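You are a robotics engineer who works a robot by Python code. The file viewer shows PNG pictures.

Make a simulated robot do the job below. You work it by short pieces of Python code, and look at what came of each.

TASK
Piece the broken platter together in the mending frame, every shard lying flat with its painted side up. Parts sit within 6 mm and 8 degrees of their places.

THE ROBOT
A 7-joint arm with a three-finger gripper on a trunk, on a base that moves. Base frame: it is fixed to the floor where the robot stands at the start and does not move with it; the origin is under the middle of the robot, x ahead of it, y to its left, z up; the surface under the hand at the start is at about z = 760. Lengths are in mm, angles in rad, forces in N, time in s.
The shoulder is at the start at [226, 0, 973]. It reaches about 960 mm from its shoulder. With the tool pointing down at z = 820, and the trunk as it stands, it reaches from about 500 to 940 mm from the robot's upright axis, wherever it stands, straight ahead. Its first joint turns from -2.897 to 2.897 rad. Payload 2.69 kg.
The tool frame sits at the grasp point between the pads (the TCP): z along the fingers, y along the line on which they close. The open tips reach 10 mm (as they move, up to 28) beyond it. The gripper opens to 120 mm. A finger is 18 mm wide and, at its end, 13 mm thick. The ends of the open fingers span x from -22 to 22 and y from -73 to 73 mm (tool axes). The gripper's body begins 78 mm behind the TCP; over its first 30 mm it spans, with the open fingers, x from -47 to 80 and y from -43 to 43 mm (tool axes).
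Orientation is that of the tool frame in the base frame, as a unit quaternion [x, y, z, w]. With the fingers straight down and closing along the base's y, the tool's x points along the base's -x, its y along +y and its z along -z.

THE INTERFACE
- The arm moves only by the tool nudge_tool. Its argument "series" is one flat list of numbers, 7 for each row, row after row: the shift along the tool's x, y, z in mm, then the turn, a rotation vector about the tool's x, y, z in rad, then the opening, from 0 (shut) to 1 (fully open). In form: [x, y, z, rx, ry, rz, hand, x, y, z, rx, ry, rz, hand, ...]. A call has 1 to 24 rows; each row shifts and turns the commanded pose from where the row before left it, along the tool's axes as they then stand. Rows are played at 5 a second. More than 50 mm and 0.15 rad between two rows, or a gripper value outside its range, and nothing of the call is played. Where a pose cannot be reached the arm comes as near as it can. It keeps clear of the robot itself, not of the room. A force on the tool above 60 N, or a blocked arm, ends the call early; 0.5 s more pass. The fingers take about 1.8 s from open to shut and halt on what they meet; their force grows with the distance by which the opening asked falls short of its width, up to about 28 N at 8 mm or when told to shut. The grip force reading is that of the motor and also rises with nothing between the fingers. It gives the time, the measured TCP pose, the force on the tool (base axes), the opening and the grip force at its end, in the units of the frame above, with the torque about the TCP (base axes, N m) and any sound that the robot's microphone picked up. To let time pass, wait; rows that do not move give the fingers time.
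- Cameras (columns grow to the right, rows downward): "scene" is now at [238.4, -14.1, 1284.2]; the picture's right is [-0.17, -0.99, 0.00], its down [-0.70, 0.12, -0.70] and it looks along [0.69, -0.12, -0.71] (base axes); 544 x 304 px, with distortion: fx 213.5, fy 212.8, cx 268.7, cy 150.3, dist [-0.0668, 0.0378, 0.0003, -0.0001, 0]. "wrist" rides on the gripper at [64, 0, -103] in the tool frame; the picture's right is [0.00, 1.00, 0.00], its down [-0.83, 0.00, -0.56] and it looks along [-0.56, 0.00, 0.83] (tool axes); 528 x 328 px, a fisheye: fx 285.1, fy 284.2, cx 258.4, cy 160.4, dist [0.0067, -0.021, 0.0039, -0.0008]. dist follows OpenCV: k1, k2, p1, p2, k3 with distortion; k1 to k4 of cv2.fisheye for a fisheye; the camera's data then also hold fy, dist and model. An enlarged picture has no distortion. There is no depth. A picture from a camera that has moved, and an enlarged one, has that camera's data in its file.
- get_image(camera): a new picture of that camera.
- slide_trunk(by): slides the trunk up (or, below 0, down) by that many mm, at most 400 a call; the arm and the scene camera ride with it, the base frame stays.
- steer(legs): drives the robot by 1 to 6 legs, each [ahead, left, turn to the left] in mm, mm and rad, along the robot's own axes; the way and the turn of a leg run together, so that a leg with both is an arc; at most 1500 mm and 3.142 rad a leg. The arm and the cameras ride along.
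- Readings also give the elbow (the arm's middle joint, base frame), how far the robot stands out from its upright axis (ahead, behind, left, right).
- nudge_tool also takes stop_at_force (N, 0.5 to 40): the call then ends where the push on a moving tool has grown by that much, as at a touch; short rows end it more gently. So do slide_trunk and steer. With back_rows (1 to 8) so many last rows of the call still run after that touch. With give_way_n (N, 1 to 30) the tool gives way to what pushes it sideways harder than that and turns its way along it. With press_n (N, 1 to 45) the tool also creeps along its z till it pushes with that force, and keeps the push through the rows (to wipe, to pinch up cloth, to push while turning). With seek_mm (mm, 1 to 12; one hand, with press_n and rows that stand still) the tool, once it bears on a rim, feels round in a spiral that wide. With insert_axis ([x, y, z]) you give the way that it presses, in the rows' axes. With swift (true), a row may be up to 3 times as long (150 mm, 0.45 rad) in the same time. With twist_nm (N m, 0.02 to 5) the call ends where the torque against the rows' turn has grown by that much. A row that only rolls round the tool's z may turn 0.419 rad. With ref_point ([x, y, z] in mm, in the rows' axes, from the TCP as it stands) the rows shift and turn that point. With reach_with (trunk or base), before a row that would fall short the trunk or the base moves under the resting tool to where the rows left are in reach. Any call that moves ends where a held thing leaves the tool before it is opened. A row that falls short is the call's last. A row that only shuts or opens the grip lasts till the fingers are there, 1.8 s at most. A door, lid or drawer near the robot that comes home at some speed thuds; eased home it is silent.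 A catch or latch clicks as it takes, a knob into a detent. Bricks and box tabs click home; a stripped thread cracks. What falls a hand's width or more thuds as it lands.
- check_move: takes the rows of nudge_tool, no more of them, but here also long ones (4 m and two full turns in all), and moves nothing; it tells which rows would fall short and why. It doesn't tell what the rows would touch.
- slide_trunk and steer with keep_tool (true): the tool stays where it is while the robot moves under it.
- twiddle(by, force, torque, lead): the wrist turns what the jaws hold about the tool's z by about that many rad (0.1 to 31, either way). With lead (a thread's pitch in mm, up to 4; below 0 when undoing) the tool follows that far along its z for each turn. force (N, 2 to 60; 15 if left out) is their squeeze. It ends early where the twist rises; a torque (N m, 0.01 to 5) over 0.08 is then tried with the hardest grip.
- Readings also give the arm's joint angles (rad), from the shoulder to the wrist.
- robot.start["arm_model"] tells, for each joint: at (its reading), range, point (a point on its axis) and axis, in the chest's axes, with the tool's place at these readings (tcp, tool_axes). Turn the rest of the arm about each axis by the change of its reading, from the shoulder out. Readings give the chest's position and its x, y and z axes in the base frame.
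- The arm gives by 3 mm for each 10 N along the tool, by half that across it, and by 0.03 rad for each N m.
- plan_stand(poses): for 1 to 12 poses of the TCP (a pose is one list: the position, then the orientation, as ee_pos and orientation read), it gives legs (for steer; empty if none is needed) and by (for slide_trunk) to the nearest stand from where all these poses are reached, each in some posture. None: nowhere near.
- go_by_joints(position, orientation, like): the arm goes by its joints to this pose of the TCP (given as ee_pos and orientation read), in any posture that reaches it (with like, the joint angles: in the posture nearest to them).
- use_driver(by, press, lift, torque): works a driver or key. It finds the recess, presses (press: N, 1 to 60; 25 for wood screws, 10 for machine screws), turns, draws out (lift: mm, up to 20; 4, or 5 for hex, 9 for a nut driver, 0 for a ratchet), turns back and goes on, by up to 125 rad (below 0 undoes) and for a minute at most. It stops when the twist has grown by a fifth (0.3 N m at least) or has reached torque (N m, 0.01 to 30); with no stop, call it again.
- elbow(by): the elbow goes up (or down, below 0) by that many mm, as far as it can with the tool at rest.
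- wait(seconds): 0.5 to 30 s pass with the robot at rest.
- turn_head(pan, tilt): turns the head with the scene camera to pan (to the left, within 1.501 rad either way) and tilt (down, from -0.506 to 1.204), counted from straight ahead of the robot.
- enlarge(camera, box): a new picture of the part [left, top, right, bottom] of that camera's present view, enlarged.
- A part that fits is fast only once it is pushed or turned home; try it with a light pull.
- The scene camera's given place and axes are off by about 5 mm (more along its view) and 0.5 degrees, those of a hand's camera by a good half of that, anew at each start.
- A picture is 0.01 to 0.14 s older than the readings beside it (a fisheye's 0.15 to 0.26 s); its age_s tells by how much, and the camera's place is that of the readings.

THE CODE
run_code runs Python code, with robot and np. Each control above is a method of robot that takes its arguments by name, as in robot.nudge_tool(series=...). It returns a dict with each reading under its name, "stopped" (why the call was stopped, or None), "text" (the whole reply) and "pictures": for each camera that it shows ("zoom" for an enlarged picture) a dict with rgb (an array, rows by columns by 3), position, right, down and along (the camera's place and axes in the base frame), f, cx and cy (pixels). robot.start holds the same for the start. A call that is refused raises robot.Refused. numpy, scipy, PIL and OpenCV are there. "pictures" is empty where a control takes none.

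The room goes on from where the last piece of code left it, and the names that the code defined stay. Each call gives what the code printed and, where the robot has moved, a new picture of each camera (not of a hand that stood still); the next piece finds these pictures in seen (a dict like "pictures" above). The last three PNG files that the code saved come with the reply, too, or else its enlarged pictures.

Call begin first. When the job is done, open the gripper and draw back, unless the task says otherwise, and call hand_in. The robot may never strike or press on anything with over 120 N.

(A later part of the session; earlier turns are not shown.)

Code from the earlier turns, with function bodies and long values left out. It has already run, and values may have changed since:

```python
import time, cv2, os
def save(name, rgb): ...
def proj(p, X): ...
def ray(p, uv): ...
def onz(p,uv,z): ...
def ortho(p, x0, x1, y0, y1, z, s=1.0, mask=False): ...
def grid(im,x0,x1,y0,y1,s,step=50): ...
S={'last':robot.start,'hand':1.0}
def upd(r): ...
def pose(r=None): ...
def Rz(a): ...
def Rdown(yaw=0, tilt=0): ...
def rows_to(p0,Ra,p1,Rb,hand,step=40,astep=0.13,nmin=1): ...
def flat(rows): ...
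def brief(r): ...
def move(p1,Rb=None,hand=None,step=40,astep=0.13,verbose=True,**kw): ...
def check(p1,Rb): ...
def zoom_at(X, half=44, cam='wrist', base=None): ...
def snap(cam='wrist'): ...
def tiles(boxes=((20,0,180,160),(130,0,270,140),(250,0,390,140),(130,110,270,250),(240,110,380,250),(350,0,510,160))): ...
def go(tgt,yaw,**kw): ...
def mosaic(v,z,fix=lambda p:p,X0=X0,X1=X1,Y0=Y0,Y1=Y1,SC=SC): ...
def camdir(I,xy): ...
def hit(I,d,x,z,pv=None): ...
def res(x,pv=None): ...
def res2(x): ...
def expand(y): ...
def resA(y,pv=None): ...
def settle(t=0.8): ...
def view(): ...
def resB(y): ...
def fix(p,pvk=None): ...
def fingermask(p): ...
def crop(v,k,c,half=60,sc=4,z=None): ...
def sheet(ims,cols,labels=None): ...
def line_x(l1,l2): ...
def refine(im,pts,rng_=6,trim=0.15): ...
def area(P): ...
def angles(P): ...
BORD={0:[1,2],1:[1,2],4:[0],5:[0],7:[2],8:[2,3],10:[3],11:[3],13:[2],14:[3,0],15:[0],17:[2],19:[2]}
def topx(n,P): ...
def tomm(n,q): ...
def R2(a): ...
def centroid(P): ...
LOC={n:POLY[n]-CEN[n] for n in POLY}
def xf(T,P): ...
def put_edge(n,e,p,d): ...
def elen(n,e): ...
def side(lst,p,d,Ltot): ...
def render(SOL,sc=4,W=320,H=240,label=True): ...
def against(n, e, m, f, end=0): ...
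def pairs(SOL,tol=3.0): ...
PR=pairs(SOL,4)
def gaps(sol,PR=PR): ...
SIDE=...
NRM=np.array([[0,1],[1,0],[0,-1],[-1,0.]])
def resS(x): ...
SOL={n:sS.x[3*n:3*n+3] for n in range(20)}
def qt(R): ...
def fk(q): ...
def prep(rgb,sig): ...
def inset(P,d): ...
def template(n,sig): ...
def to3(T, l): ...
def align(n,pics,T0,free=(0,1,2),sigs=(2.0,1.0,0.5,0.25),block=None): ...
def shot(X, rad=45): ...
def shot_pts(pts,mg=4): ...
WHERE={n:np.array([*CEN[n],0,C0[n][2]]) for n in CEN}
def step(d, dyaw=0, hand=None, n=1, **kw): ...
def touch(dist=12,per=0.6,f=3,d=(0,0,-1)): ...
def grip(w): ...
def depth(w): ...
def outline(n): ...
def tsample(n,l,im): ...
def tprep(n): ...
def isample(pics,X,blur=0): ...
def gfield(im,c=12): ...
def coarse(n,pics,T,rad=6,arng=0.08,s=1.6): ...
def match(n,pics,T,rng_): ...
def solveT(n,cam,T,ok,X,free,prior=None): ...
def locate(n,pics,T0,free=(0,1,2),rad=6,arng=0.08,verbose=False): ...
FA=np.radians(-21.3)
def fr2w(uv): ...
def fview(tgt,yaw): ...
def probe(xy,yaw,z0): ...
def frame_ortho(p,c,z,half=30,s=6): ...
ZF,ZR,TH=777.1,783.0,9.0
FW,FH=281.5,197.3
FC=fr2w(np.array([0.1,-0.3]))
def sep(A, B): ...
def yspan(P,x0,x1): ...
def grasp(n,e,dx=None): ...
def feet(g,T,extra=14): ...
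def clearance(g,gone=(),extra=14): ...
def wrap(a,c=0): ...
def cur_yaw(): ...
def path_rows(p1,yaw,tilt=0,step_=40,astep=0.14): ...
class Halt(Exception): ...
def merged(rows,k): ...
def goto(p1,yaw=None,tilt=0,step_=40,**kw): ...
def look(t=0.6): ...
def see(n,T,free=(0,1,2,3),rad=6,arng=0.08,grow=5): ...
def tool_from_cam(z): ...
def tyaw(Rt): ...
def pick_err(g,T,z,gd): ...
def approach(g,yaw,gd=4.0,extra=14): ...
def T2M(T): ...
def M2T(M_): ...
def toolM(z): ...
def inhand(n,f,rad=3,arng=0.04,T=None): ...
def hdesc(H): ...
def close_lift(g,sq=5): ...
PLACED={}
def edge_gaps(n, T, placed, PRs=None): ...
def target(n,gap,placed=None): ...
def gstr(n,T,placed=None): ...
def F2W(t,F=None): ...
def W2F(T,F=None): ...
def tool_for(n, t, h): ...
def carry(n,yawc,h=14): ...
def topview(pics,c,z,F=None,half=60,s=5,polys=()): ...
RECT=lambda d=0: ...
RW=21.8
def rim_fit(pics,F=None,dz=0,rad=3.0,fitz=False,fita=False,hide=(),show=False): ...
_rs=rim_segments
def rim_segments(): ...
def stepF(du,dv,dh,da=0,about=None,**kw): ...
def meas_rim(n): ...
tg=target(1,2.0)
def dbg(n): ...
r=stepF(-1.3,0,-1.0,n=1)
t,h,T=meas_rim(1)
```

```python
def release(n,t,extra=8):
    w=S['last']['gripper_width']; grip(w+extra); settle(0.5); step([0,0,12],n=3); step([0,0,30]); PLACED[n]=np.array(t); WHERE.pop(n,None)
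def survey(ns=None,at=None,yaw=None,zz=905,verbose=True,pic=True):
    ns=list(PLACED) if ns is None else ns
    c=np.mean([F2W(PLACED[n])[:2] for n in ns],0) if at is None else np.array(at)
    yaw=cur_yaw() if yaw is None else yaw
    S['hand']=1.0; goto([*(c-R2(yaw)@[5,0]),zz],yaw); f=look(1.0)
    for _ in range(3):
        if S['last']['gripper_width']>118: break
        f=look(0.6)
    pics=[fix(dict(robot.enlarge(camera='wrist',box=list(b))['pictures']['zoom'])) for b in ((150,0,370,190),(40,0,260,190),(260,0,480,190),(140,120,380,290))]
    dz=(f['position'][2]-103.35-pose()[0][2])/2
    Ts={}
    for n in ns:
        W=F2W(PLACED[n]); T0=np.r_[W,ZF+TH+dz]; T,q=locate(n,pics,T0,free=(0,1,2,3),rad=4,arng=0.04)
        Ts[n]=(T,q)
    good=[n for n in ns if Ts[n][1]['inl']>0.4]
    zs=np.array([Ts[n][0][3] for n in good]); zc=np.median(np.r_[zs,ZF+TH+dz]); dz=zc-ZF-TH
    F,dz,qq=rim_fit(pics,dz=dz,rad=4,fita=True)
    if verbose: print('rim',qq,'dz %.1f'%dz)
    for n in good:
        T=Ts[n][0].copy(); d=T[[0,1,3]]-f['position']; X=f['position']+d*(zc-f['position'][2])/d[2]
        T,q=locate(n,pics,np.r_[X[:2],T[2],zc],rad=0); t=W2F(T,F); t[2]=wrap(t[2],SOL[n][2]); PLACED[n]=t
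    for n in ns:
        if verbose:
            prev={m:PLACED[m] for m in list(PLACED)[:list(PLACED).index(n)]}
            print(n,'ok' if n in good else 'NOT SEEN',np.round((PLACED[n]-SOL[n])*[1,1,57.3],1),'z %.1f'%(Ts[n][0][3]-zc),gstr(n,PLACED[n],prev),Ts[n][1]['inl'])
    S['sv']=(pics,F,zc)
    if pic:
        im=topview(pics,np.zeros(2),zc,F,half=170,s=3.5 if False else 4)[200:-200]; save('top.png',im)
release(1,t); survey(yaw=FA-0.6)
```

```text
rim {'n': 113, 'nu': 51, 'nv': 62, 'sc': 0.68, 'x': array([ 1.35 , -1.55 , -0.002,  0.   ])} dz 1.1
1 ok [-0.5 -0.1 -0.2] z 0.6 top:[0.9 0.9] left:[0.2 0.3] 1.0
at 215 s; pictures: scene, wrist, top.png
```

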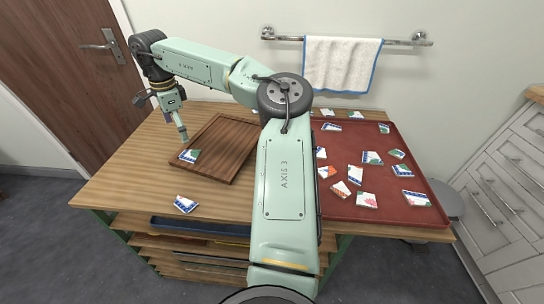

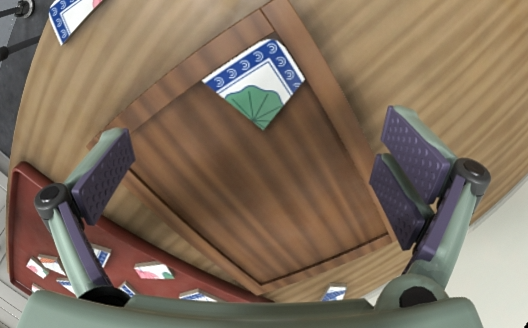

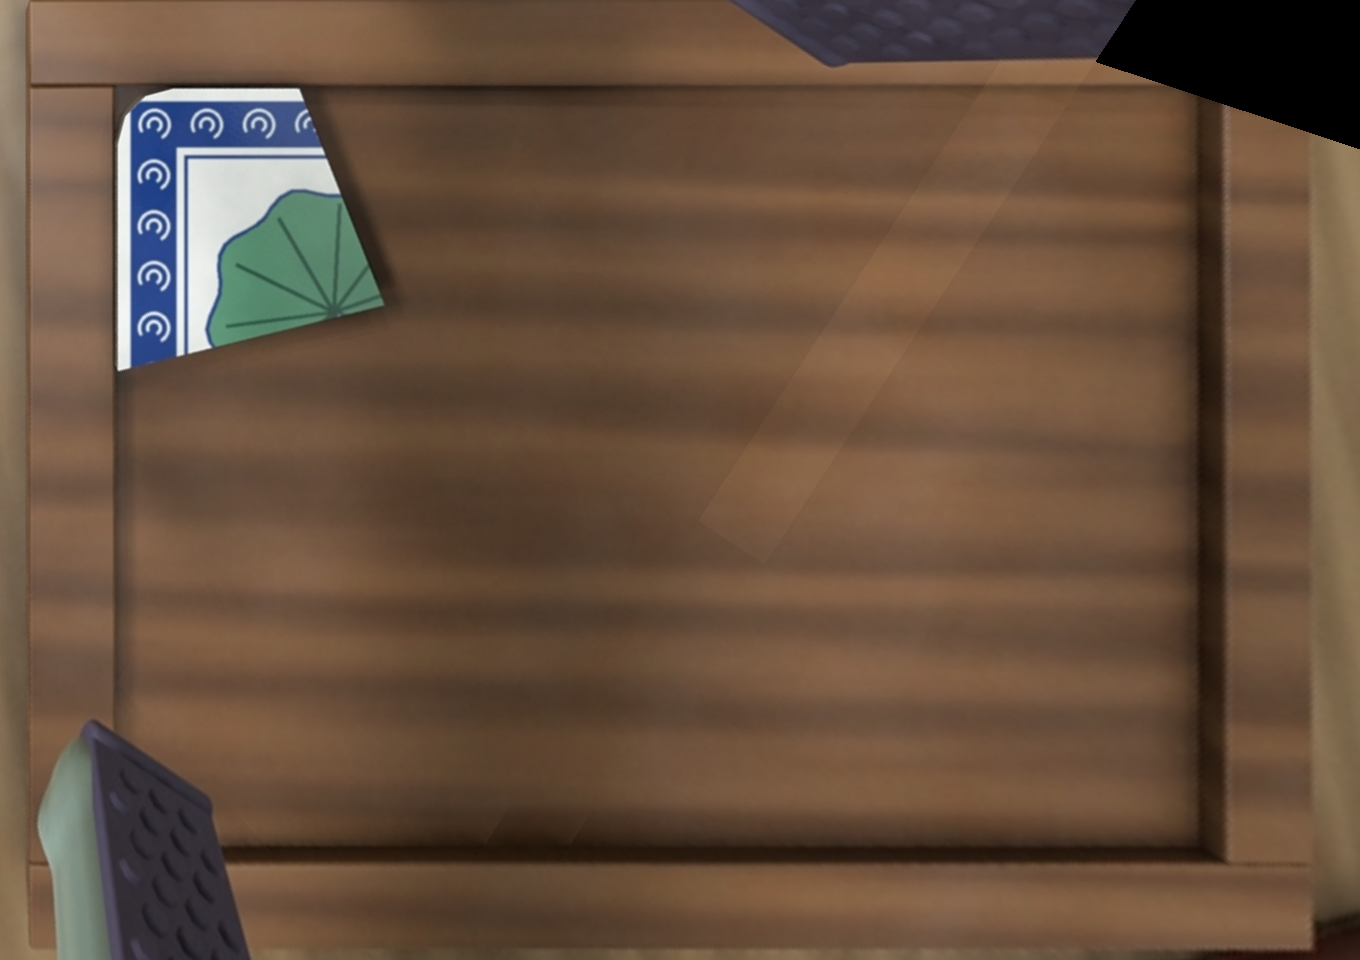

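```python
def add_block(z,n=None,T=None):
    blk=np.zeros(z['rgb'].shape[:2],np.uint8); Mt=toolM(z); w=S['last']['gripper_width']; d=depth(w); hulls=[]
    if n is not None:
        top=to3(T,inset(LOC[n],-0.8)); hulls.append(np.r_[top,top-[0,0,TH]])
    for sg,hx in((1,23),(-1,10)):
        P=np.array([[x*(hx+(0 if zz==d else 3)),sg*(w/2+y),zz] for x in(-1,1) for y in(-0.5,15) for zz in(d,d-45)]); hulls.append(P@Mt[:3,:3].T+Mt[:3,3])
        P=np.array([[x*(hx+5),sg*y,zz] for x in(-1,1) for y,zz in((w/2-1,d-38),(w/2+23,d-38),(18,-70),(42,-70))]); hulls.append(P@Mt[:3,:3].T+Mt[:3,3])
    for X in hulls:
        U=np.clip(proj(z,X),-5000,5000); cv2.fillConvexPoly(blk,cv2.convexHull(U.astype(np.int32)),1)
    z=dict(z); z['blk']=blk; return z
def nbrs(n): return sorted({(p[2] if p[0]==n else p[0]) for p in PR if n in(p[0],p[2])}&set(PLACED))
LOG=[]
def meas(n,first=False,verbose=True):
    f=look(); T,q,z,H=inhand(n,f,rad=0 if not first else 3)
    if q['inl']<0.5: T,q,z,H=inhand(n,f,rad=5,arng=0.1)
    if q['inl']<0.3: raise Halt('held shard not seen')
    S['H']=H
    z2=add_block(shot(np.r_[T[:2],ZF+TH],88),n,T); dz=(z['position'][2]-103.35-pose()[0][2])/2
    F0=np.r_[FC,FA]; near=[m for m in PLACED if m!=n and np.linalg.norm(PLACED[m][:2]-SOL[n][:2])<95]; Ts={}
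    for m in near:
        Tm,qm=locate(m,z2,np.r_[F2W(PLACED[m]),ZF+TH+dz],free=(0,1,2,3),rad=S.get('rad',4.5),arng=0.02)
        if qm['n']>70 and qm['inl']>0.55*qm['vis'] and abs(Tm[3]-ZF-TH-dz)<3.5: Ts[m]=(Tm,qm)
    if Ts:
        ws=np.array([Ts[m][1]['n']*Ts[m][1]['inl'] for m in Ts]+[25.]); zc=np.average([Ts[m][0][3] for m in Ts]+[ZF+TH+dz],weights=ws); dz=zc-ZF-TH
        off=[];an=[];ws=[]
        for m in list(Ts):
            Tm=Ts[m][0]; d=Tm[[0,1,3]]-z2['position']; X=z2['position']+d*(zc-z2['position'][2])/d[2]
            Tm,qm=locate(m,z2,np.r_[X[:2],Tm[2],zc],rad=0); Ts[m]=(Tm,qm); an.append(wrap(Tm[2]-PLACED[m][2]-FA)); ws.append(qm['n']+1)
        a=FA+np.clip(np.average(an,weights=ws),-.003,.003)*0.5
        F0=np.r_[np.average([Ts[m][0][:2]-R2(a)@PLACED[m][:2] for m in Ts],0,weights=ws),a]
    F=F0; qq=None
    if n in BORD or not Ts:
        Fr,_,qq=rim_fit([z2],F0,dz,rad=1.6 if Ts else 3.5)
        if qq['n']>=3: F=np.r_[xf(F0,qq['x'][:2]*[qq['nu']>=4,qq['nv']>=4]),F0[2]]
    pl={m:W2F(F2W(PLACED[m],F0),F) for m in PLACED if m!=n}
    for m in Ts: pl[m]=W2F(Ts[m][0],F)
    for m in pl: pl[m][2]=wrap(pl[m][2],SOL[m][2])
    t=W2F(T,F); t[2]=wrap(t[2],SOL[n][2]); h=T[3]-TH-ZF-dz
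    if verbose: print('h %.1f'%h,gstr(n,t,pl),'da %.3f'%(t[2]-SOL[n][2]),'| seen',{m:Ts[m][1]['n'] for m in Ts},'rim',None if not qq or qq['n']<3 else (qq['nu'],qq['nv'],np.round(qq['x'][:2],1).tolist()),'F',S['last']['force'],'dep %.1f tilt %.3f'%(depth(S['last']['gripper_width'])-H[2,3],np.hypot(*T[4:6])))
    S['dbg']=(z2,F,t,dz); S['m']=dict(t=t,h=h,T=T,pl=pl,F=F,seen=list(Ts)); return S['m']
def stepto(n,tg,h,nrows=1,**kw):
    m=S['m']; d=np.r_[(tg-m['t'])[:2],h-m['h']]; da=wrap(tg[2]-m['t'][2])
    if abs(da)<0.003: da=0
    r=stepF(*d,da,m['T'][:2],n=nrows,**kw); m2=meas(n)
    LOG.append((d,np.r_[(m2['t']-m['t'])[:2],m2['h']-m['h']],da,m2['t'][2]-m['t'][2],nrows,bool(kw),r['stopped'])); 
    if r['stopped']: print('   STOP',r['stopped'][:60])
    return r
def mingap(n,skip=()):
    m=S['m']; return min(gp.min() for k,gp in edge_gaps(n,m['t'],m['pl']) if k not in skip)
def pick(n,e,yaw,extra=14,gd=4.0,dx=None):
    g=grasp(n,e,dx); approach(g,yaw,gd,extra); close_lift(g); return g
def approach(g,yaw,gd=4.0,extra=14):
    n=g['n']; T=WHERE[n]; c=xf(T,g['c']); zt=T[3]+depth(g['w']-1)-gd
    S['hand']=(g['w']+extra)/120
    p=pose()[0]
    if p[2]<850: goto([p[0],p[1],860])
    goto([*c,max(860,zt+60)],wrap(T[2]+g['yaw'],yaw)); goto([*c,zt+22])
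    look(); T,q,z=see(n,T,rad=S.get('prad',8)); d,a=pick_err(g,T,z,gd); print('hover',np.round(T[:4],2),q['inl'],np.round(d,1),round(a,3))
    if q['inl']<0.35: raise Halt('poor view')
    step(d+[0,0,8],a,n=2); look(); T,q,z=see(n,T,rad=3,arng=0.02); d,a=pick_err(g,T,z,gd); print('low',q['inl'],np.round(d,1),round(a,3))
    if q['inl']<0.35 or np.hypot(*d[:2])>3.5: raise Halt('poor view or off')
    r=step(d,a,n=5,stop_at_force=4)
    if r['stopped']: raise Halt(r['text'])
    for it in range(5):
        look(); T,q,z=see(n,T,rad=3,arng=0.02); d,a=pick_err(g,T,z,gd); print('down',q['inl'],np.round(d,1),round(a,3))
        if -0.45<d[2]<0.6 and np.hypot(*d[:2])<1.8 or it==4: break
        r=step(d,a,stop_at_force=4)
    WHERE[n]=np.r_[T[:3],WHERE[n][3]]; S['T']=T
g=pick(10,2,-4.85)
```

```text
hover [ 785.32 -183.72    0.    774.8 ] 0.99 [  1.5  -3.  -21.8] -0.005
low 0.99 [-0.7  1.3 -7.4] 0.003
down 0.99 [ 0.3 -0.5 -0.4] 0.003
pos [787.7, -192.6, 798.4] F [-0.7, 0.1, -0.5] w 56.0 gf 13.5 stop None
closed {'inl': 0.96, 'n': 728, 'cs': 0.87, 'vis': 1.0, 'rms': 0.049} in hand xyz [-8.7  5.1 23.6] depth 3.1 tilt [0.014 0.001] yaw -1.434 w 56.0 gf 13.5
lifted {'inl': 0.93, 'n': 705, 'cs': 0.83, 'vis': 1.0, 'rms': 0.047} in hand xyz [-8.7  5.1 23.6] depth 3.1 tilt [0.015 0.001] yaw -1.433 w 56.0 gf 13.7 [-0.2, -0.2, -0.5]
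at 230 s; pictures: scene, wrist, 602_zoom.png, 606_zoom.png, 611_zoom.png
```

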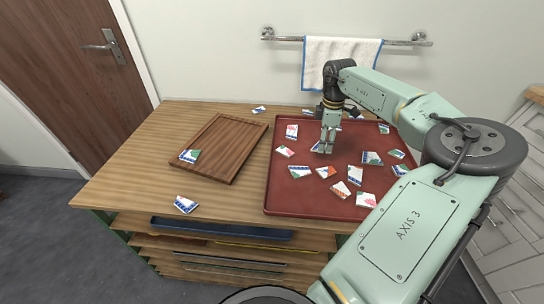

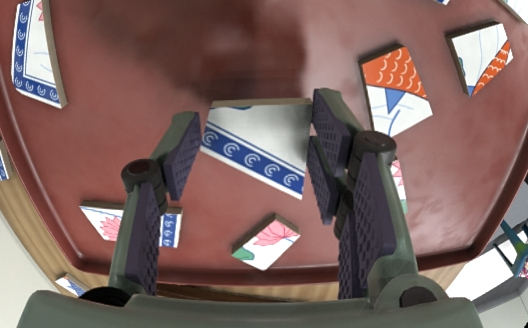

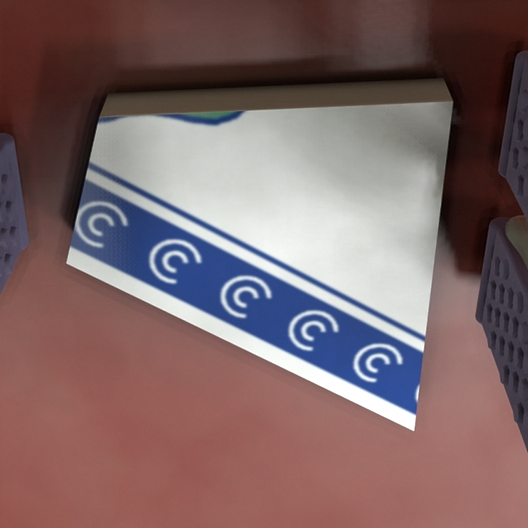

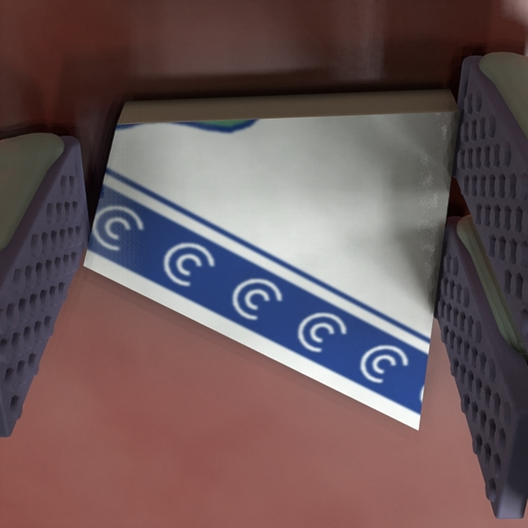

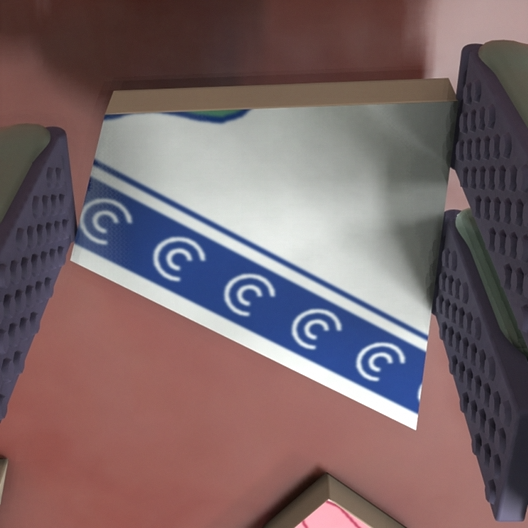

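```python
n=10; carry(n,-2.99); m=meas(n,True); stepto(n,target(n,1.8,m['pl']),11); dbg(n)
```

```text
h 16.2 1:[1.4 1.5] left:[-1.2 -0.8] da -0.006 | seen {1: 1201} rim (6, 2, [-0.0, -0.2]) F [0.4, 0.1, -0.8] dep 3.1 tilt 0.019
h 10.5 1:[2.1 2.4] left:[2.9 2.7] da 0.003 | seen {1: 1140} rim (6, 1, [-0.0, -0.2]) F [-0.7, -0.2, -0.2] dep 3.0 tilt 0.019
at 237 s; pictures: scene, wrist, a.png
```

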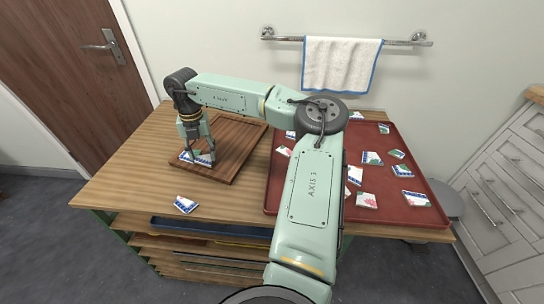

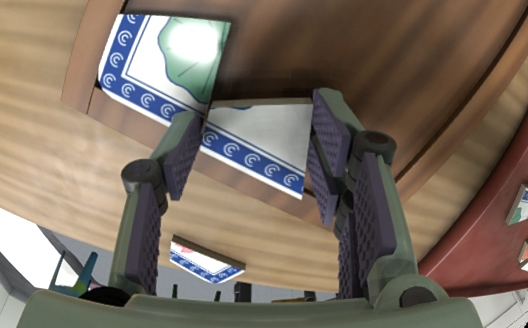

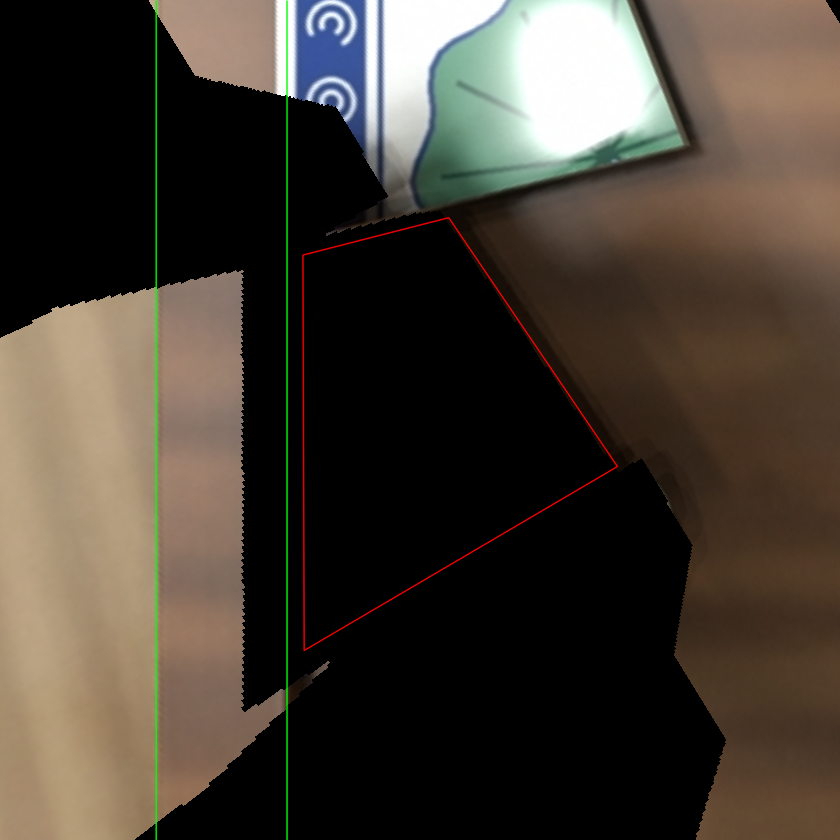

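```python
def hfinal(n):
    m=S['m']; H=S['H']; dep=depth(S['last']['gripper_width'])-H[2,3]
    g=dict(S['g']); F_=feet(g,m['t'],4)+feet(g,m['t'],10)
    over=[k for k in m['pl'] if min(sep(f,xf(m['pl'][k],LOC[k])) for f in F_)<2]
    rim=any((np.abs(f)>[FW/2-2,FH/2-2]).any() for f in F_)
    return (dep if over else max(dep-3,0) if rim else 0)+0.9
def maxgap(n):
    m=S['m']; return max(gp.min() for k,gp in edge_gaps(n,m['t'],m['pl']) if k not in('bottom','right'))
def opengap(n):
    # the gaps that count: for every side of the shard, the closest point to what lies there
    m=S['m']; by={}
    for pr in PR:
        a,b=pr[0],pr[2]
        if n in(a,b) and pr[6]>8 and (a in m['pl'] or b in m['pl']):
            sol=dict(m['pl']); sol[n]=m['t']; by.setdefault(pr[1] if a==n else pr[3],[]).extend(gaps({a:sol[a],b:sol[b]},[pr]))
    for (k,e),s in SIDE.items():
        if k==n and s in(0,3): by[e]=list((FH if s%2==0 else FW)/2-xf(m['t'],LOC[n][[e,(e+1)%4]])@NRM[s])
    return max(min(v) for v in by.values())
def seat(n,hf,over=0.4,tries=5):
    for it in range(tries):
        m=S['m']; Fh=np.hypot(*S['last']['force'][:2])
        if it and opengap(n)<0.45 and -0.6<m['h']-hf<0.9 and Fh<7: return True
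        tg=target(n,0.1,m['pl']); t2=target(n,1.1,m['pl']); tg[:2]+=(tg-t2)[:2]*((over+0.1) if Fh<7 else -0.5)
        stepto(n,tg,hf,nrows=2 if np.linalg.norm((tg-m['t'])[:2])>2.2 else 1)
    return opengap(n)<0.7
hf=hfinal(n); print(hf)
stepto(n,target(n,1.8,S['m']['pl']),hf+0.8,nrows=5,stop_at_force=3)
print(seat(n,hf))
```

```text
3.9241445833575113
h 3.4 1:[1.5 1.9] left:[2.9 2.6] da 0.003 | seen {1: 1126} rim (7, 2, [-0.0, -0.2]) F [0.0, 0.1, -0.6] dep 3.0 tilt 0.020
h 4.1 1:[-0.1 0.1] left:[0.1 0.4] da -0.005 | seen {1: 1149} rim (6, 2, [0.2, -0.4]) F [-1.1, -0.9, -0.6] dep 3.0 tilt 0.020
True
at 240 s; pictures: scene, wrist, 633_zoom.png, 637_zoom.png, 638_zoom.png
```

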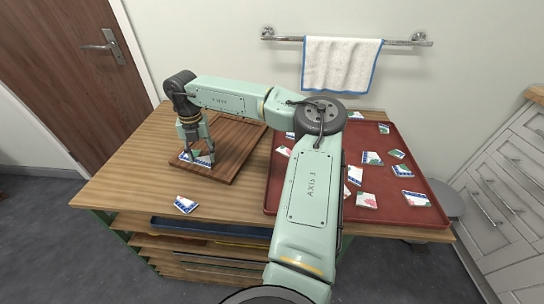

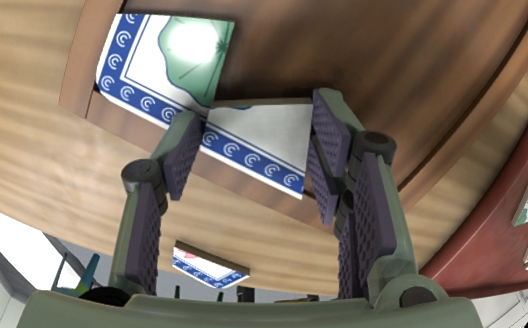

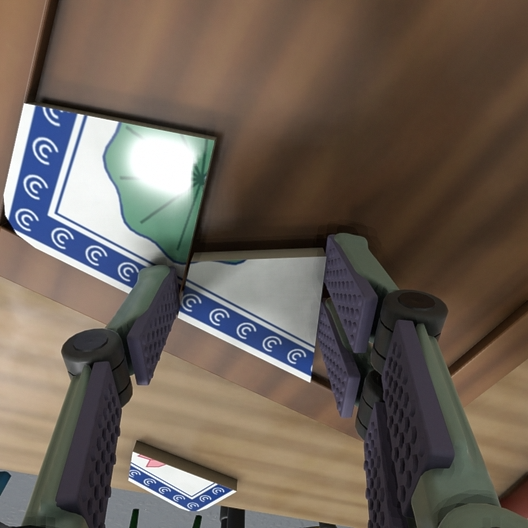

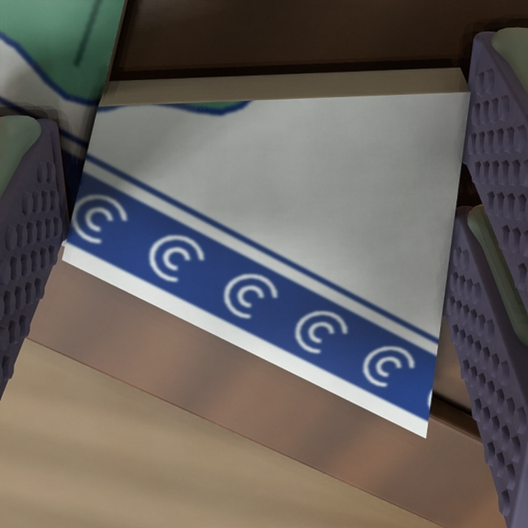

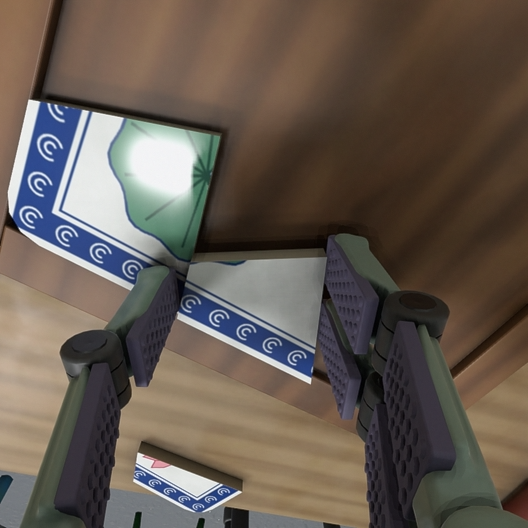

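```python
def finish(n,yaw=None,**kw):
    m=S['m']
    for k in m['seen']: PLACED[k]=m['pl'][k]
    release(n,m['t']); print('released:',S['last']['text'].count('thud'),[l for l in S['last']['text'].split('\n') if 'sound' in l or 'heard' in l])
    survey(yaw=FA-0.5 if yaw is None else yaw,**kw)
finish(n)
```

```text
released: 0 []
rim {'n': 108, 'nu': 52, 'nv': 56, 'sc': 0.61, 'x': array([-2.1   ,  1.    ,  0.0004,  0.    ])} dz 0.6
1 ok [ 1.2 -0.  -0.6] z 0.0 top:[0.6 0.9] left:[1.7 2.3] 1.0
10 ok [1.5 0.5 0.2] z 0.1 1:[0.0 0.5] left:[2.4 2.1] 0.99
at 247 s; pictures: scene, wrist, top.png
```

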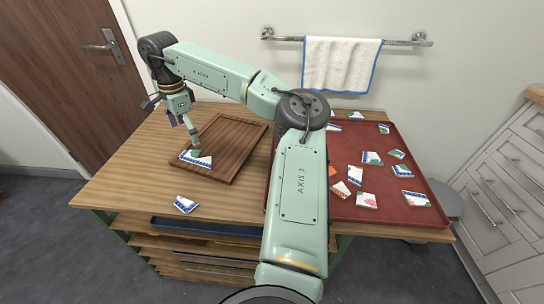

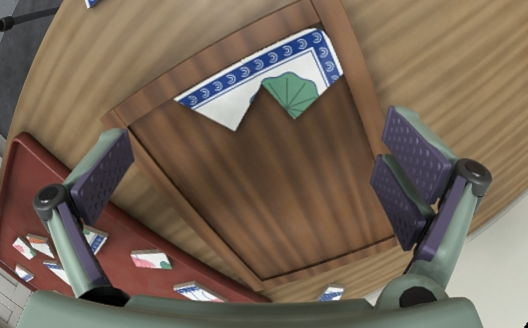

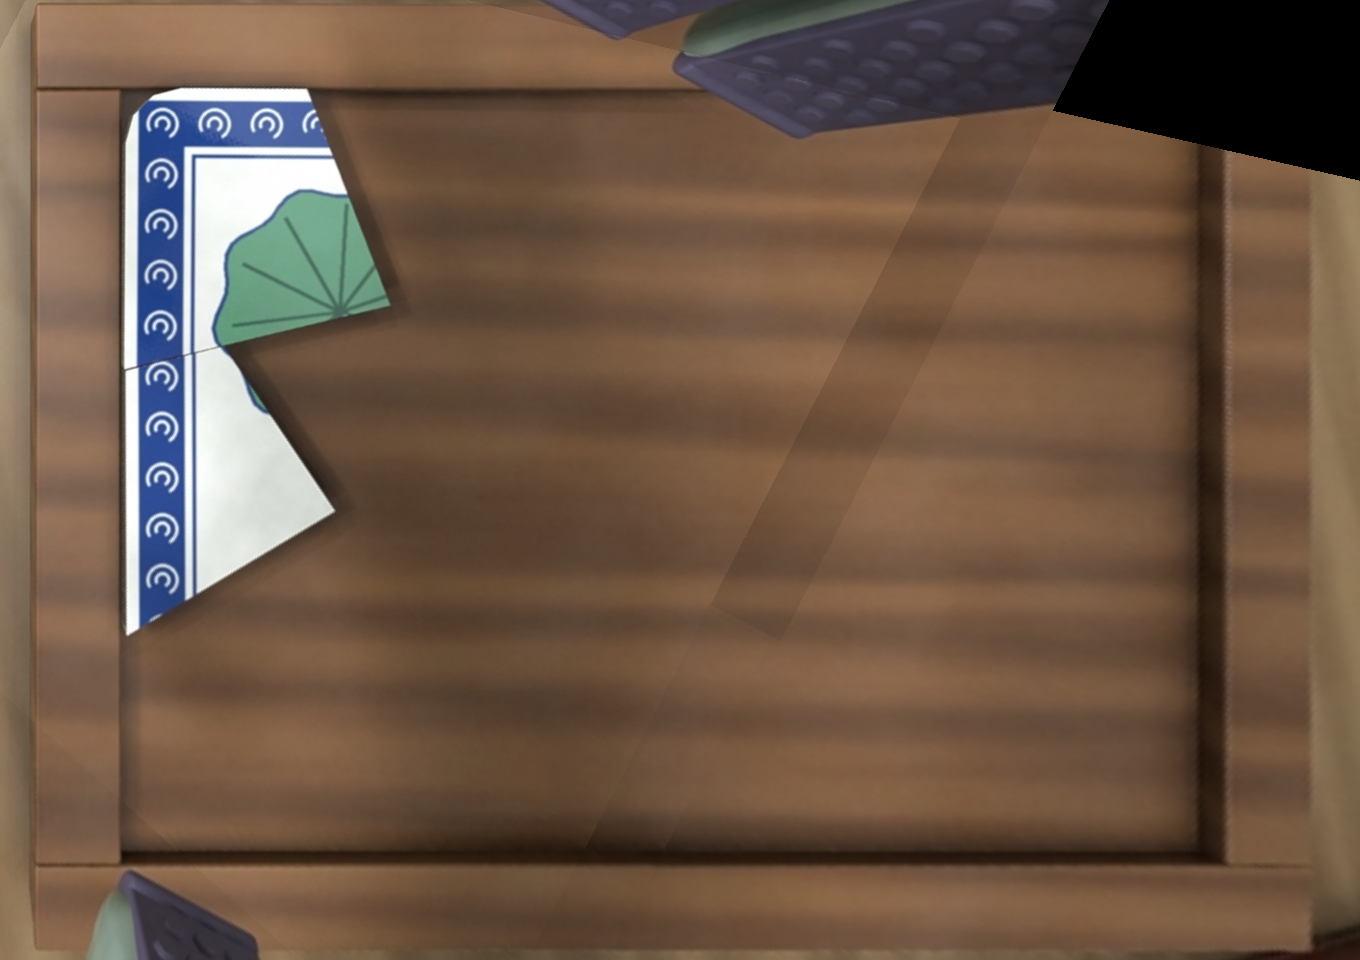

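```python
pics,F,zc=S['sv']
_rs2=rim_segments
def rim_segments():
    L=_rs2()
    if S.get('rimnear') is not None: L=[s for s in L if np.linalg.norm(s[0]-S['rimnear'][:2])<S['rimnear'][2]]
    return L
print(rim_fit(pics,dz=zc-ZF-TH,rad=4,fita=True,show=True))
print(rim_fit(pics,dz=zc-ZF-TH,rad=4,fita=True,fitz=True,show=True))
S['rimnear']=np.array([-110,30,135]); Fn,dz,qq=rim_fit(pics,dz=zc-ZF-TH,rad=4,fita=True,show=True); print(Fn,qq); S['rimnear']=None
z=shot(np.r_[fr2w([-135,45]),ZR],55)
pl={m:W2F(F2W(PLACED[m],F),Fn) for m in PLACED}
for m in pl: print(gstr(m,pl[m],pl))
save('a.png',topview([z],np.array([-130,50.]),ZR+dz,Fn,half=60,s=9,polys=[]))
print(W2F(np.r_[z['position'][:2],0],Fn))
```

```text
in 0 10 -0.37 | in 1 12 -0.23 | in 2 19 -0.34 | in 3 14 -1.07 | out 0 7 -0.81 | out 1 12 0.02 | out 2 17 -0.2 | out 3 14 -1.62 | seam 0 1 -0.19 | seam 2 2 0.18 | 
(array([841.8909, 169.8787,  -0.3714]), np.float64(0.6296349769314702), {'n': 108, 'nu': 52, 'nv': 56, 'sc': 0.61, 'x': array([-2.1   ,  1.    ,  0.0004,  0.    ])})
in 0 10 0.17 | in 1 12 -0.3 | in 2 19 -0.14 | in 3 14 0.14 | out 0 7 -0.19 | out 1 12 0.01 | out 2 17 0.1 | out 3 14 -0.37 | seam 0 1 0.32 | seam 2 2 0.39 | 
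(array([842.9852, 168.969 ,  -0.3718]), np.float64(-0.27036502306853016), {'n': 108, 'nu': 52, 'nv': 56, 'sc': 0.69, 'x': array([-0.75,  0.55,  0.  , -0.9 ])})
in 0 10 -0.15 | in 2 4 -0.75 | in 3 14 0.0 | out 0 7 -0.6 | out 3 14 -0.6 | seam 0 1 -0.0 | 
[842.7784 169.2643  -0.3718] {'n': 50, 'nu': 28, 'nv': 22, 'sc': 0.58, 'x': array([-1.05,  0.75,  0.  ,  0.  ])}
10:[0.0 0.5] top:[0.4 0.7] left:[0.7 1.2]
1:[0.0 0.5] left:[1.4 1.1]
[-179.1189   67.3081    0.3718]
at 247 s; pictures: a.png
```

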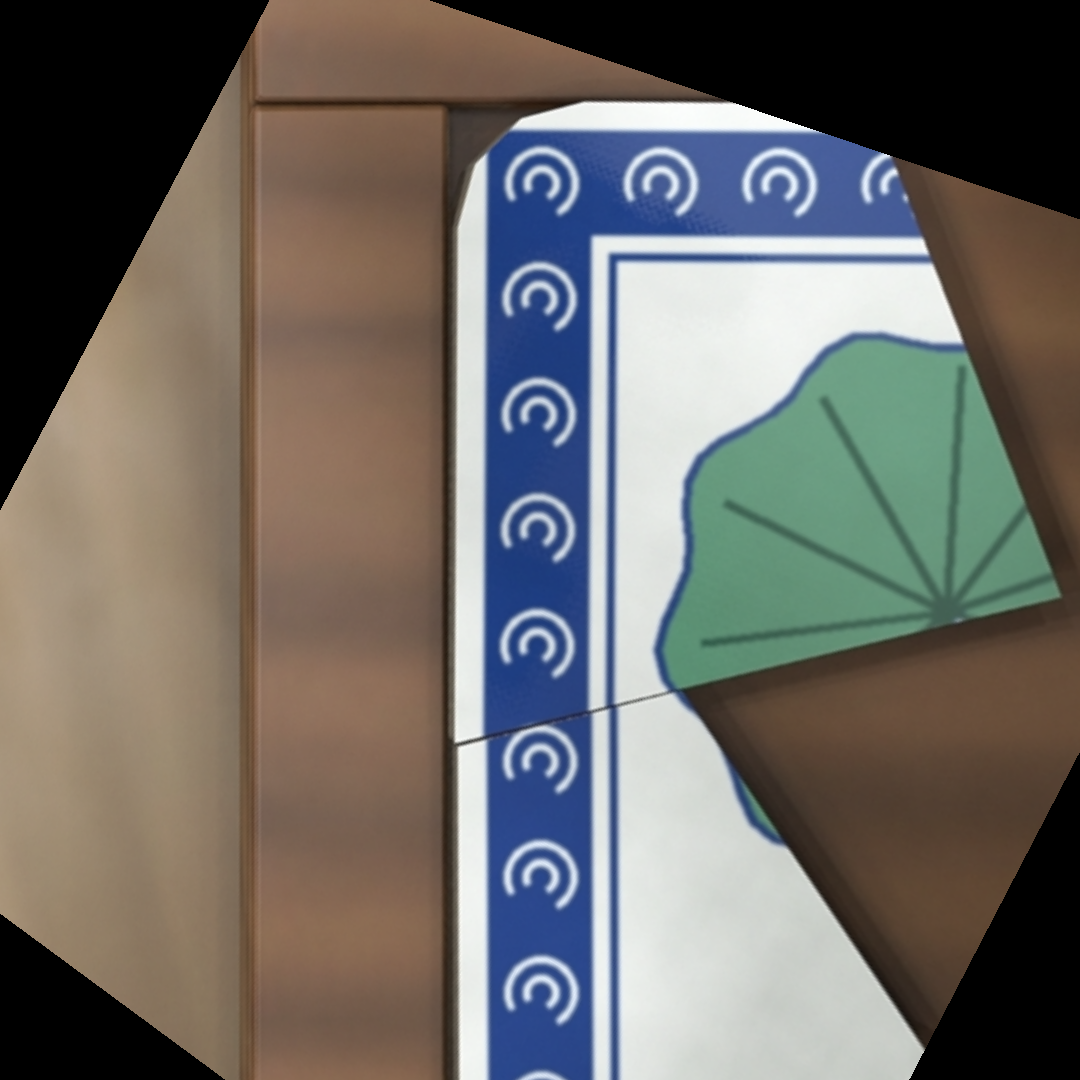

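```python
ZF,ZR=777.7,782.75; FW,FH=281.3,197.1; RW=21.75
def survey(ns=None,at=None,yaw=None,zz=905,verbose=True,pic=True,move=True):
    ns=list(PLACED) if ns is None else ns
    c=np.mean([F2W(PLACED[n])[:2] for n in ns],0) if at is None else np.array(at)
    yaw=cur_yaw() if yaw is None else yaw
    if move: S['hand']=1.0; goto([*(c-R2(yaw)@[5,0]),zz],yaw)
    f=look(1.0)
    for _ in range(3):
        if S['last']['gripper_width']>118: break
        f=look(0.6)
    pics=[add_block(fix(dict(robot.enlarge(camera='wrist',box=list(b))['pictures']['zoom']))) for b in ((150,0,370,190),(40,0,260,190),(260,0,480,190),(140,120,380,290))]
    dz=(f['position'][2]-103.35-pose()[0][2])/2
    Ts={}
    for n in ns:
        W=F2W(PLACED[n]); T0=np.r_[W,ZF+TH+dz]; T,q=locate(n,pics,T0,free=(0,1,2,3),rad=S.get('rad',4.5),arng=0.04)
        Ts[n]=(T,q)
    good=[n for n in ns if Ts[n][1]['n']>80 and Ts[n][1]['inl']>0.55*Ts[n][1]['vis']]
    zs=np.array([Ts[n][0][3] for n in good]); zc=np.median(zs); dz=zc-ZF-TH
    T2={}
    for n in good:
        T=Ts[n][0].copy(); d=T[[0,1,3]]-f['position']; X=f['position']+d*(zc-f['position'][2])/d[2]
        T2[n],q=locate(n,pics,np.r_[X[:2],T[2],zc],rad=0)
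    F0=np.r_[np.median([T2[n][:2]-R2(FA)@PLACED[n][:2] for n in good],0),FA]
    F,dzr,qq=rim_fit(pics,F0,dz=dz,rad=2.5,fita=True,fitz=True)
    if verbose: print('rim',qq,'dz %.1f'%dz,np.round(F,3))
    for n in good:
        t=W2F(T2[n],F); t[2]=wrap(t[2],SOL[n][2]); PLACED[n]=t
    for n in ns:
        if verbose:
            prev={m:PLACED[m] for m in list(PLACED)[:list(PLACED).index(n)]}
            print(n,'ok' if n in good else 'NOT SEEN',np.round((PLACED[n]-SOL[n])*[1,1,57.3],1),'z %.1f'%(Ts[n][0][3]-zc),gstr(n,PLACED[n],prev),Ts[n][1]['inl'])
    S['sv']=(pics,F,zc)
    if pic:
        im=topview([{k:v for k,v in p.items() if k!='blk'} for p in pics],np.zeros(2),zc,F,half=170,s=3)[150:-150]; save('top.png',im)
def hfinal(n):
    m=S['m']; H=S['H']; dep=depth(S['last']['gripper_width'])-H[2,3]
    g=dict(S['g']); F_=feet(g,m['t'],4)+feet(g,m['t'],10)
    over=[k for k in m['pl'] if min(sep(f,xf(m['pl'][k],LOC[k])) for f in F_)<2]
    rim=any((np.abs(f)>[FW/2-2,FH/2-2]).any() for f in F_)
    return (dep if over else max(dep-4,0) if rim else 0)+0.8
survey(move=False,pic=False)
g=pick(5,0,-1.6)
```

```text
rim {'n': 96, 'nu': 42, 'nv': 54, 'sc': 0.68, 'x': array([ 1.35, -0.45,  0.  , -0.  ])} dz 0.1 [842.96  168.945  -0.372]
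1 ok [-0.1  0.4 -0.6] z -0.0 top:[0.0 0.3] left:[0.3 0.8] 1.0
10 ok [0.2 0.9 0.3] z 0.0 1:[0.0 0.5] left:[1.0 0.7] 0.99
hover [ 700.92 -104.1     0.    775.28] 1.0 [  0.6   0.3 -21.6] 0.001
low 0.99 [ -0.8   0.2 -10.5] 0.002
down 0.99 [-1.6  0.5 -0.8] 0.001
down 0.99 [-0.1 -0.5  0.3] -0.007
pos [698.2, -103.2, 798.4] F [0.5, 0.1, 0.5] w 49.5 gf 15.9 stop None
closed {'inl': 0.99, 'n': 991, 'cs': 0.82, 'vis': 1.0, 'rms': 0.045} in hand xyz [-0.6  3.6 23.2] depth 4.0 tilt [-0.005 -0.002] yaw 1.590 w 49.5 gf 15.9
lifted {'inl': 0.98, 'n': 978, 'cs': 0.78, 'vis': 1.0, 'rms': 0.047} in hand xyz [-0.6  3.7 23.1] depth 4.1 tilt [-0.004 -0.003] yaw 1.590 w 49.5 gf 15.7 [0.3, -0.1, -0.5]
at 260 s; pictures: scene, wrist, 678_zoom.png, 682_zoom.png, 687_zoom.png
```

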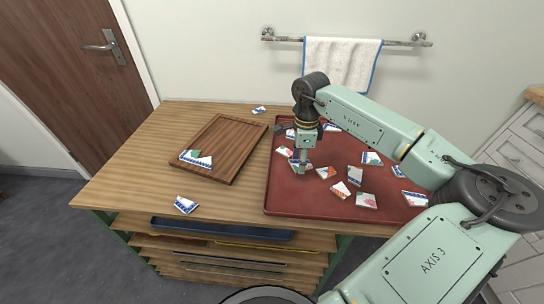

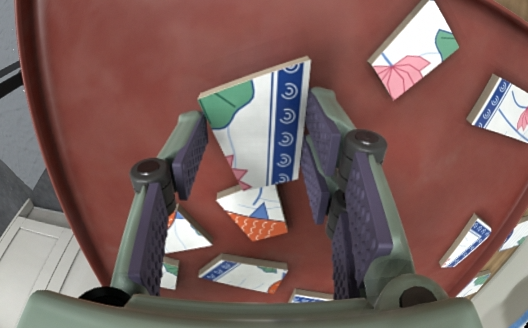

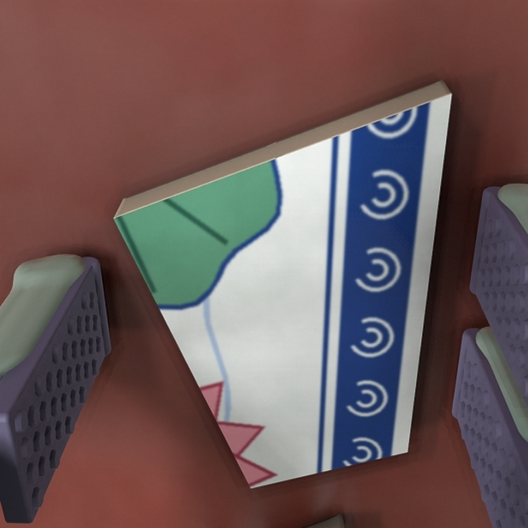

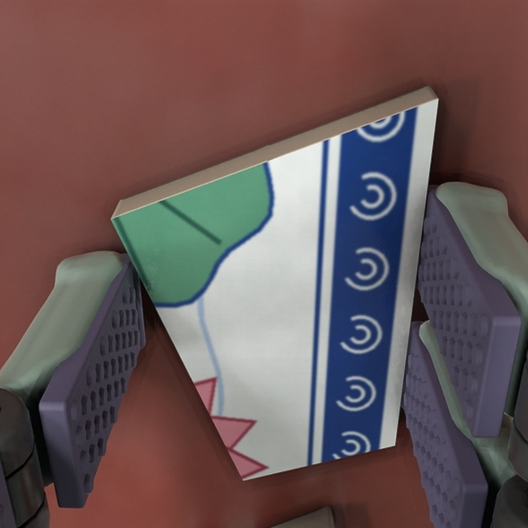

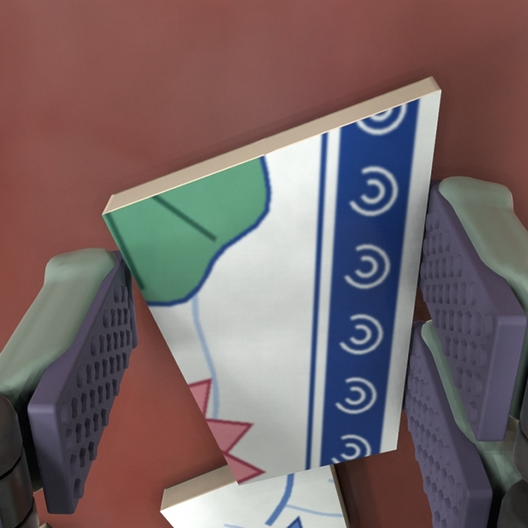

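```python
def insert(n,yawc,gap=1.8):
    carry(n,yawc); m=meas(n,True)
    for it in range(4):
        stepto(n,target(n,gap,S['m']['pl']),11.3,nrows=2)
        if mingap(n)>0.8 and S['m']['h']>9.5: break
    else: raise Halt('cannot line up')
    hf=hfinal(n); print('hf',round(hf,1))
    r=stepto(n,target(n,gap,S['m']['pl']),hf+0.8,nrows=6,stop_at_force=3)
    if S['m']['h']>hf+2.5: raise Halt('did not go down')
    return hf
n=5; hf=insert(n,-0.37); ok=seat(n,hf); print(ok)
if ok: finish(n)
```

```text
h 15.2 1:[2.4 2.5] top:[2.0 2.3] da -0.006 | seen {1: 1454} rim (0, 14, [-1.8, 0.2]) F [-0.4, 0.1, -1.1] dep 4.1 tilt 0.009
h 10.9 1:[2.5 2.6] top:[0.6 1.0] da -0.006 | seen {1: 1475} rim (0, 15, [-1.8, 0.2]) F [-0.1, -0.1, -1.4] dep 4.0 tilt 0.009
h 10.7 1:[1.2 1.8] top:[1.5 1.2] da 0.002 | seen {1: 1487} rim (0, 15, [-1.8, 0.3]) F [0.0, 0.4, -0.2] dep 4.0 tilt 0.010
hf 0.8
h 1.6 1:[2.3 2.4] top:[1.8 2.2] da -0.007 | seen {1: 1435} rim (0, 16, [-1.8, 0.2]) F [-0.6, -0.4, -1.4] dep 4.0 tilt 0.009
h 1.1 1:[-0.0 0.3] top:[0.0 0.2] da -0.003 | seen {1: 1404} rim (2, 16, [-0.6, 0.2]) F [0.1, -2.3, 1.8] dep 4.0 tilt 0.010
True
released: 0 []
rim {'n': 102, 'nu': 47, 'nv': 55, 'sc': 0.7, 'x': array([0.    , 0.1   , 0.0004, 0.3   ])} dz -0.1 [843.623 167.721  -0.371]
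1 ok [-0.1  0.2 -0.3] z 0.1 top:[0.3 0.4] left:[0.5 0.7] 0.99
10 ok [0.4 0.8 0.3] z -0.0 1:[-0.1 0.3] left:[1.2 0.8] 0.98
5 ok [-1.1  0.8 -0.3] z 0.0 1:[-0.1 -0.1] top:[-0.1 0.1] 0.99
at 276 s; pictures: scene, wrist, top.png
```

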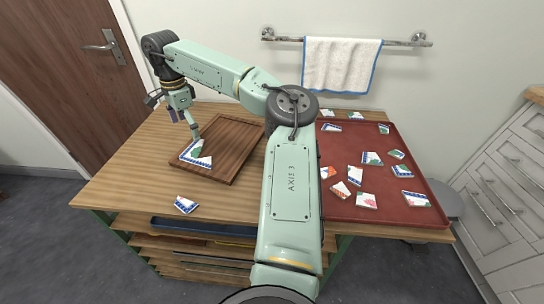

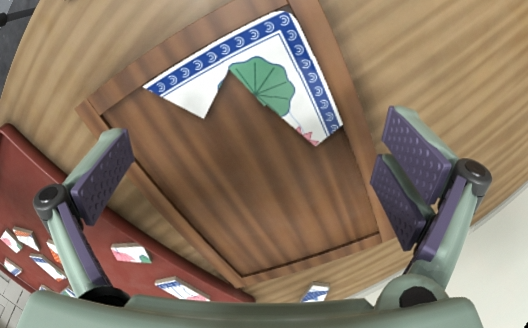

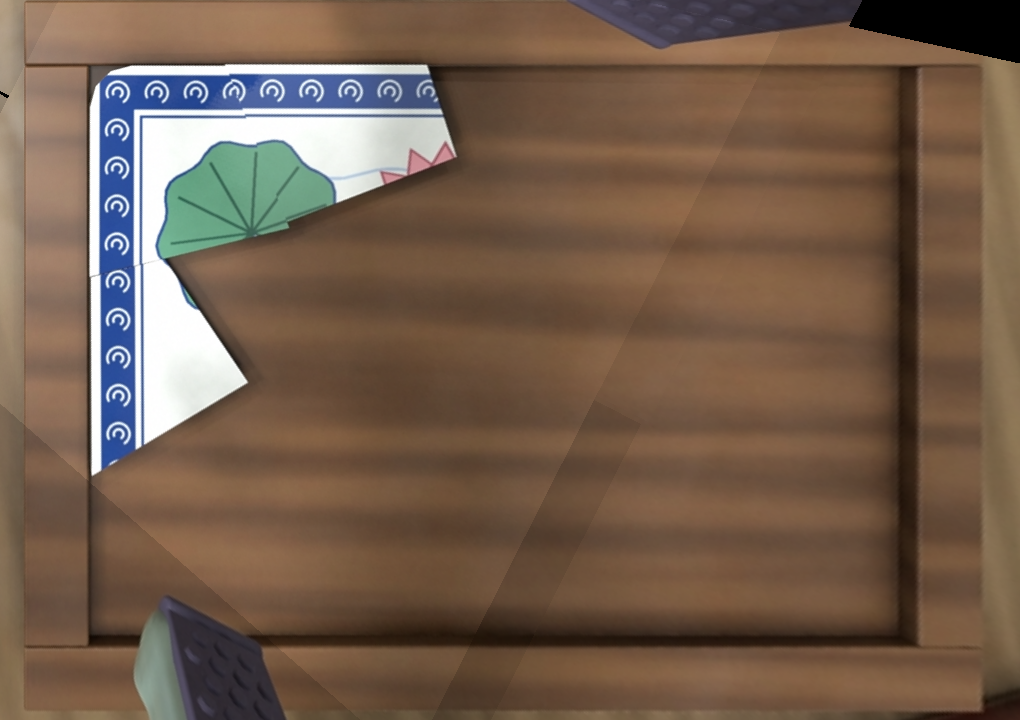

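```python
def relocate(**kw):
    # after a move of the base: find the frame again and shift all stored places alike
    global FC,FA
    S['rad']=14; survey(**kw); S['rad']=4.5
    F=S['sv'][1]; da=F[2]-FA; old=FC.copy(); print('shift',np.round(F[:2]-FC,1),round(da,4))
    for n in WHERE:
        WHERE[n][:2]=F[:2]+R2(da)@(WHERE[n][:2]-old); WHERE[n][2]+=da
    FC=F[:2].copy(); FA=F[2]
r=upd(robot.steer(legs=[[100,-130,0]])); print(r['text'])
relocate(yaw=FA-0.1)
```

```text
t: 277.6
ee_pos: [869.2, 120.5, 903.6]
orientation: [0.419, 0.908, -0.002, -0.002]
force: [-0.3, -0.4, 0.2]
ft_torque: [0.04, -0.02, 0.0]
gripper_width: 120.1
grasp_force: 0.0
joint angles: [0.223, 1.824, -1.461, 1.264, -1.353, 1.752, -1.201]
elbow: [671.8, -171.5, 1070.4]
trunk travel left (down, up): [-551.0, 62.0]
robot x, y, heading: [100.2, -130.1, 0.004]
stands out: [844.0, 306.0, 325.0, 306.0]
chest position: [224.8, -131.2, 974.0]
chest axes: [[1.0, -0.0001, 0.0], [0.0001, 1.0, 0.0002], [0.0, -0.0002, 1.0]]
head pan, tilt: [-0.002, 0.75]
rim {'n': 121, 'nu': 56, 'nv': 65, 'sc': 0.72, 'x': array([-0.15  ,  0.    ,  0.0004,  0.6   ])} dz 0.4 [842.911 169.068  -0.371]
1 ok [ 0.1  0.3 -0.3] z 0.0 top:[0.3 0.4] left:[0.6 0.9] 0.99
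10 ok [0.6 0.8 0.3] z 0.1 1:[-0.0 0.4] left:[1.4 1.0] 0.99
5 ok [-0.9  0.8 -0.3] z -0.1 1:[-0.1 -0.2] top:[-0.2 0.1] 0.99
shift [-0.6  0.9] 0.0004
at 280 s; pictures: scene, wrist, top.png
```

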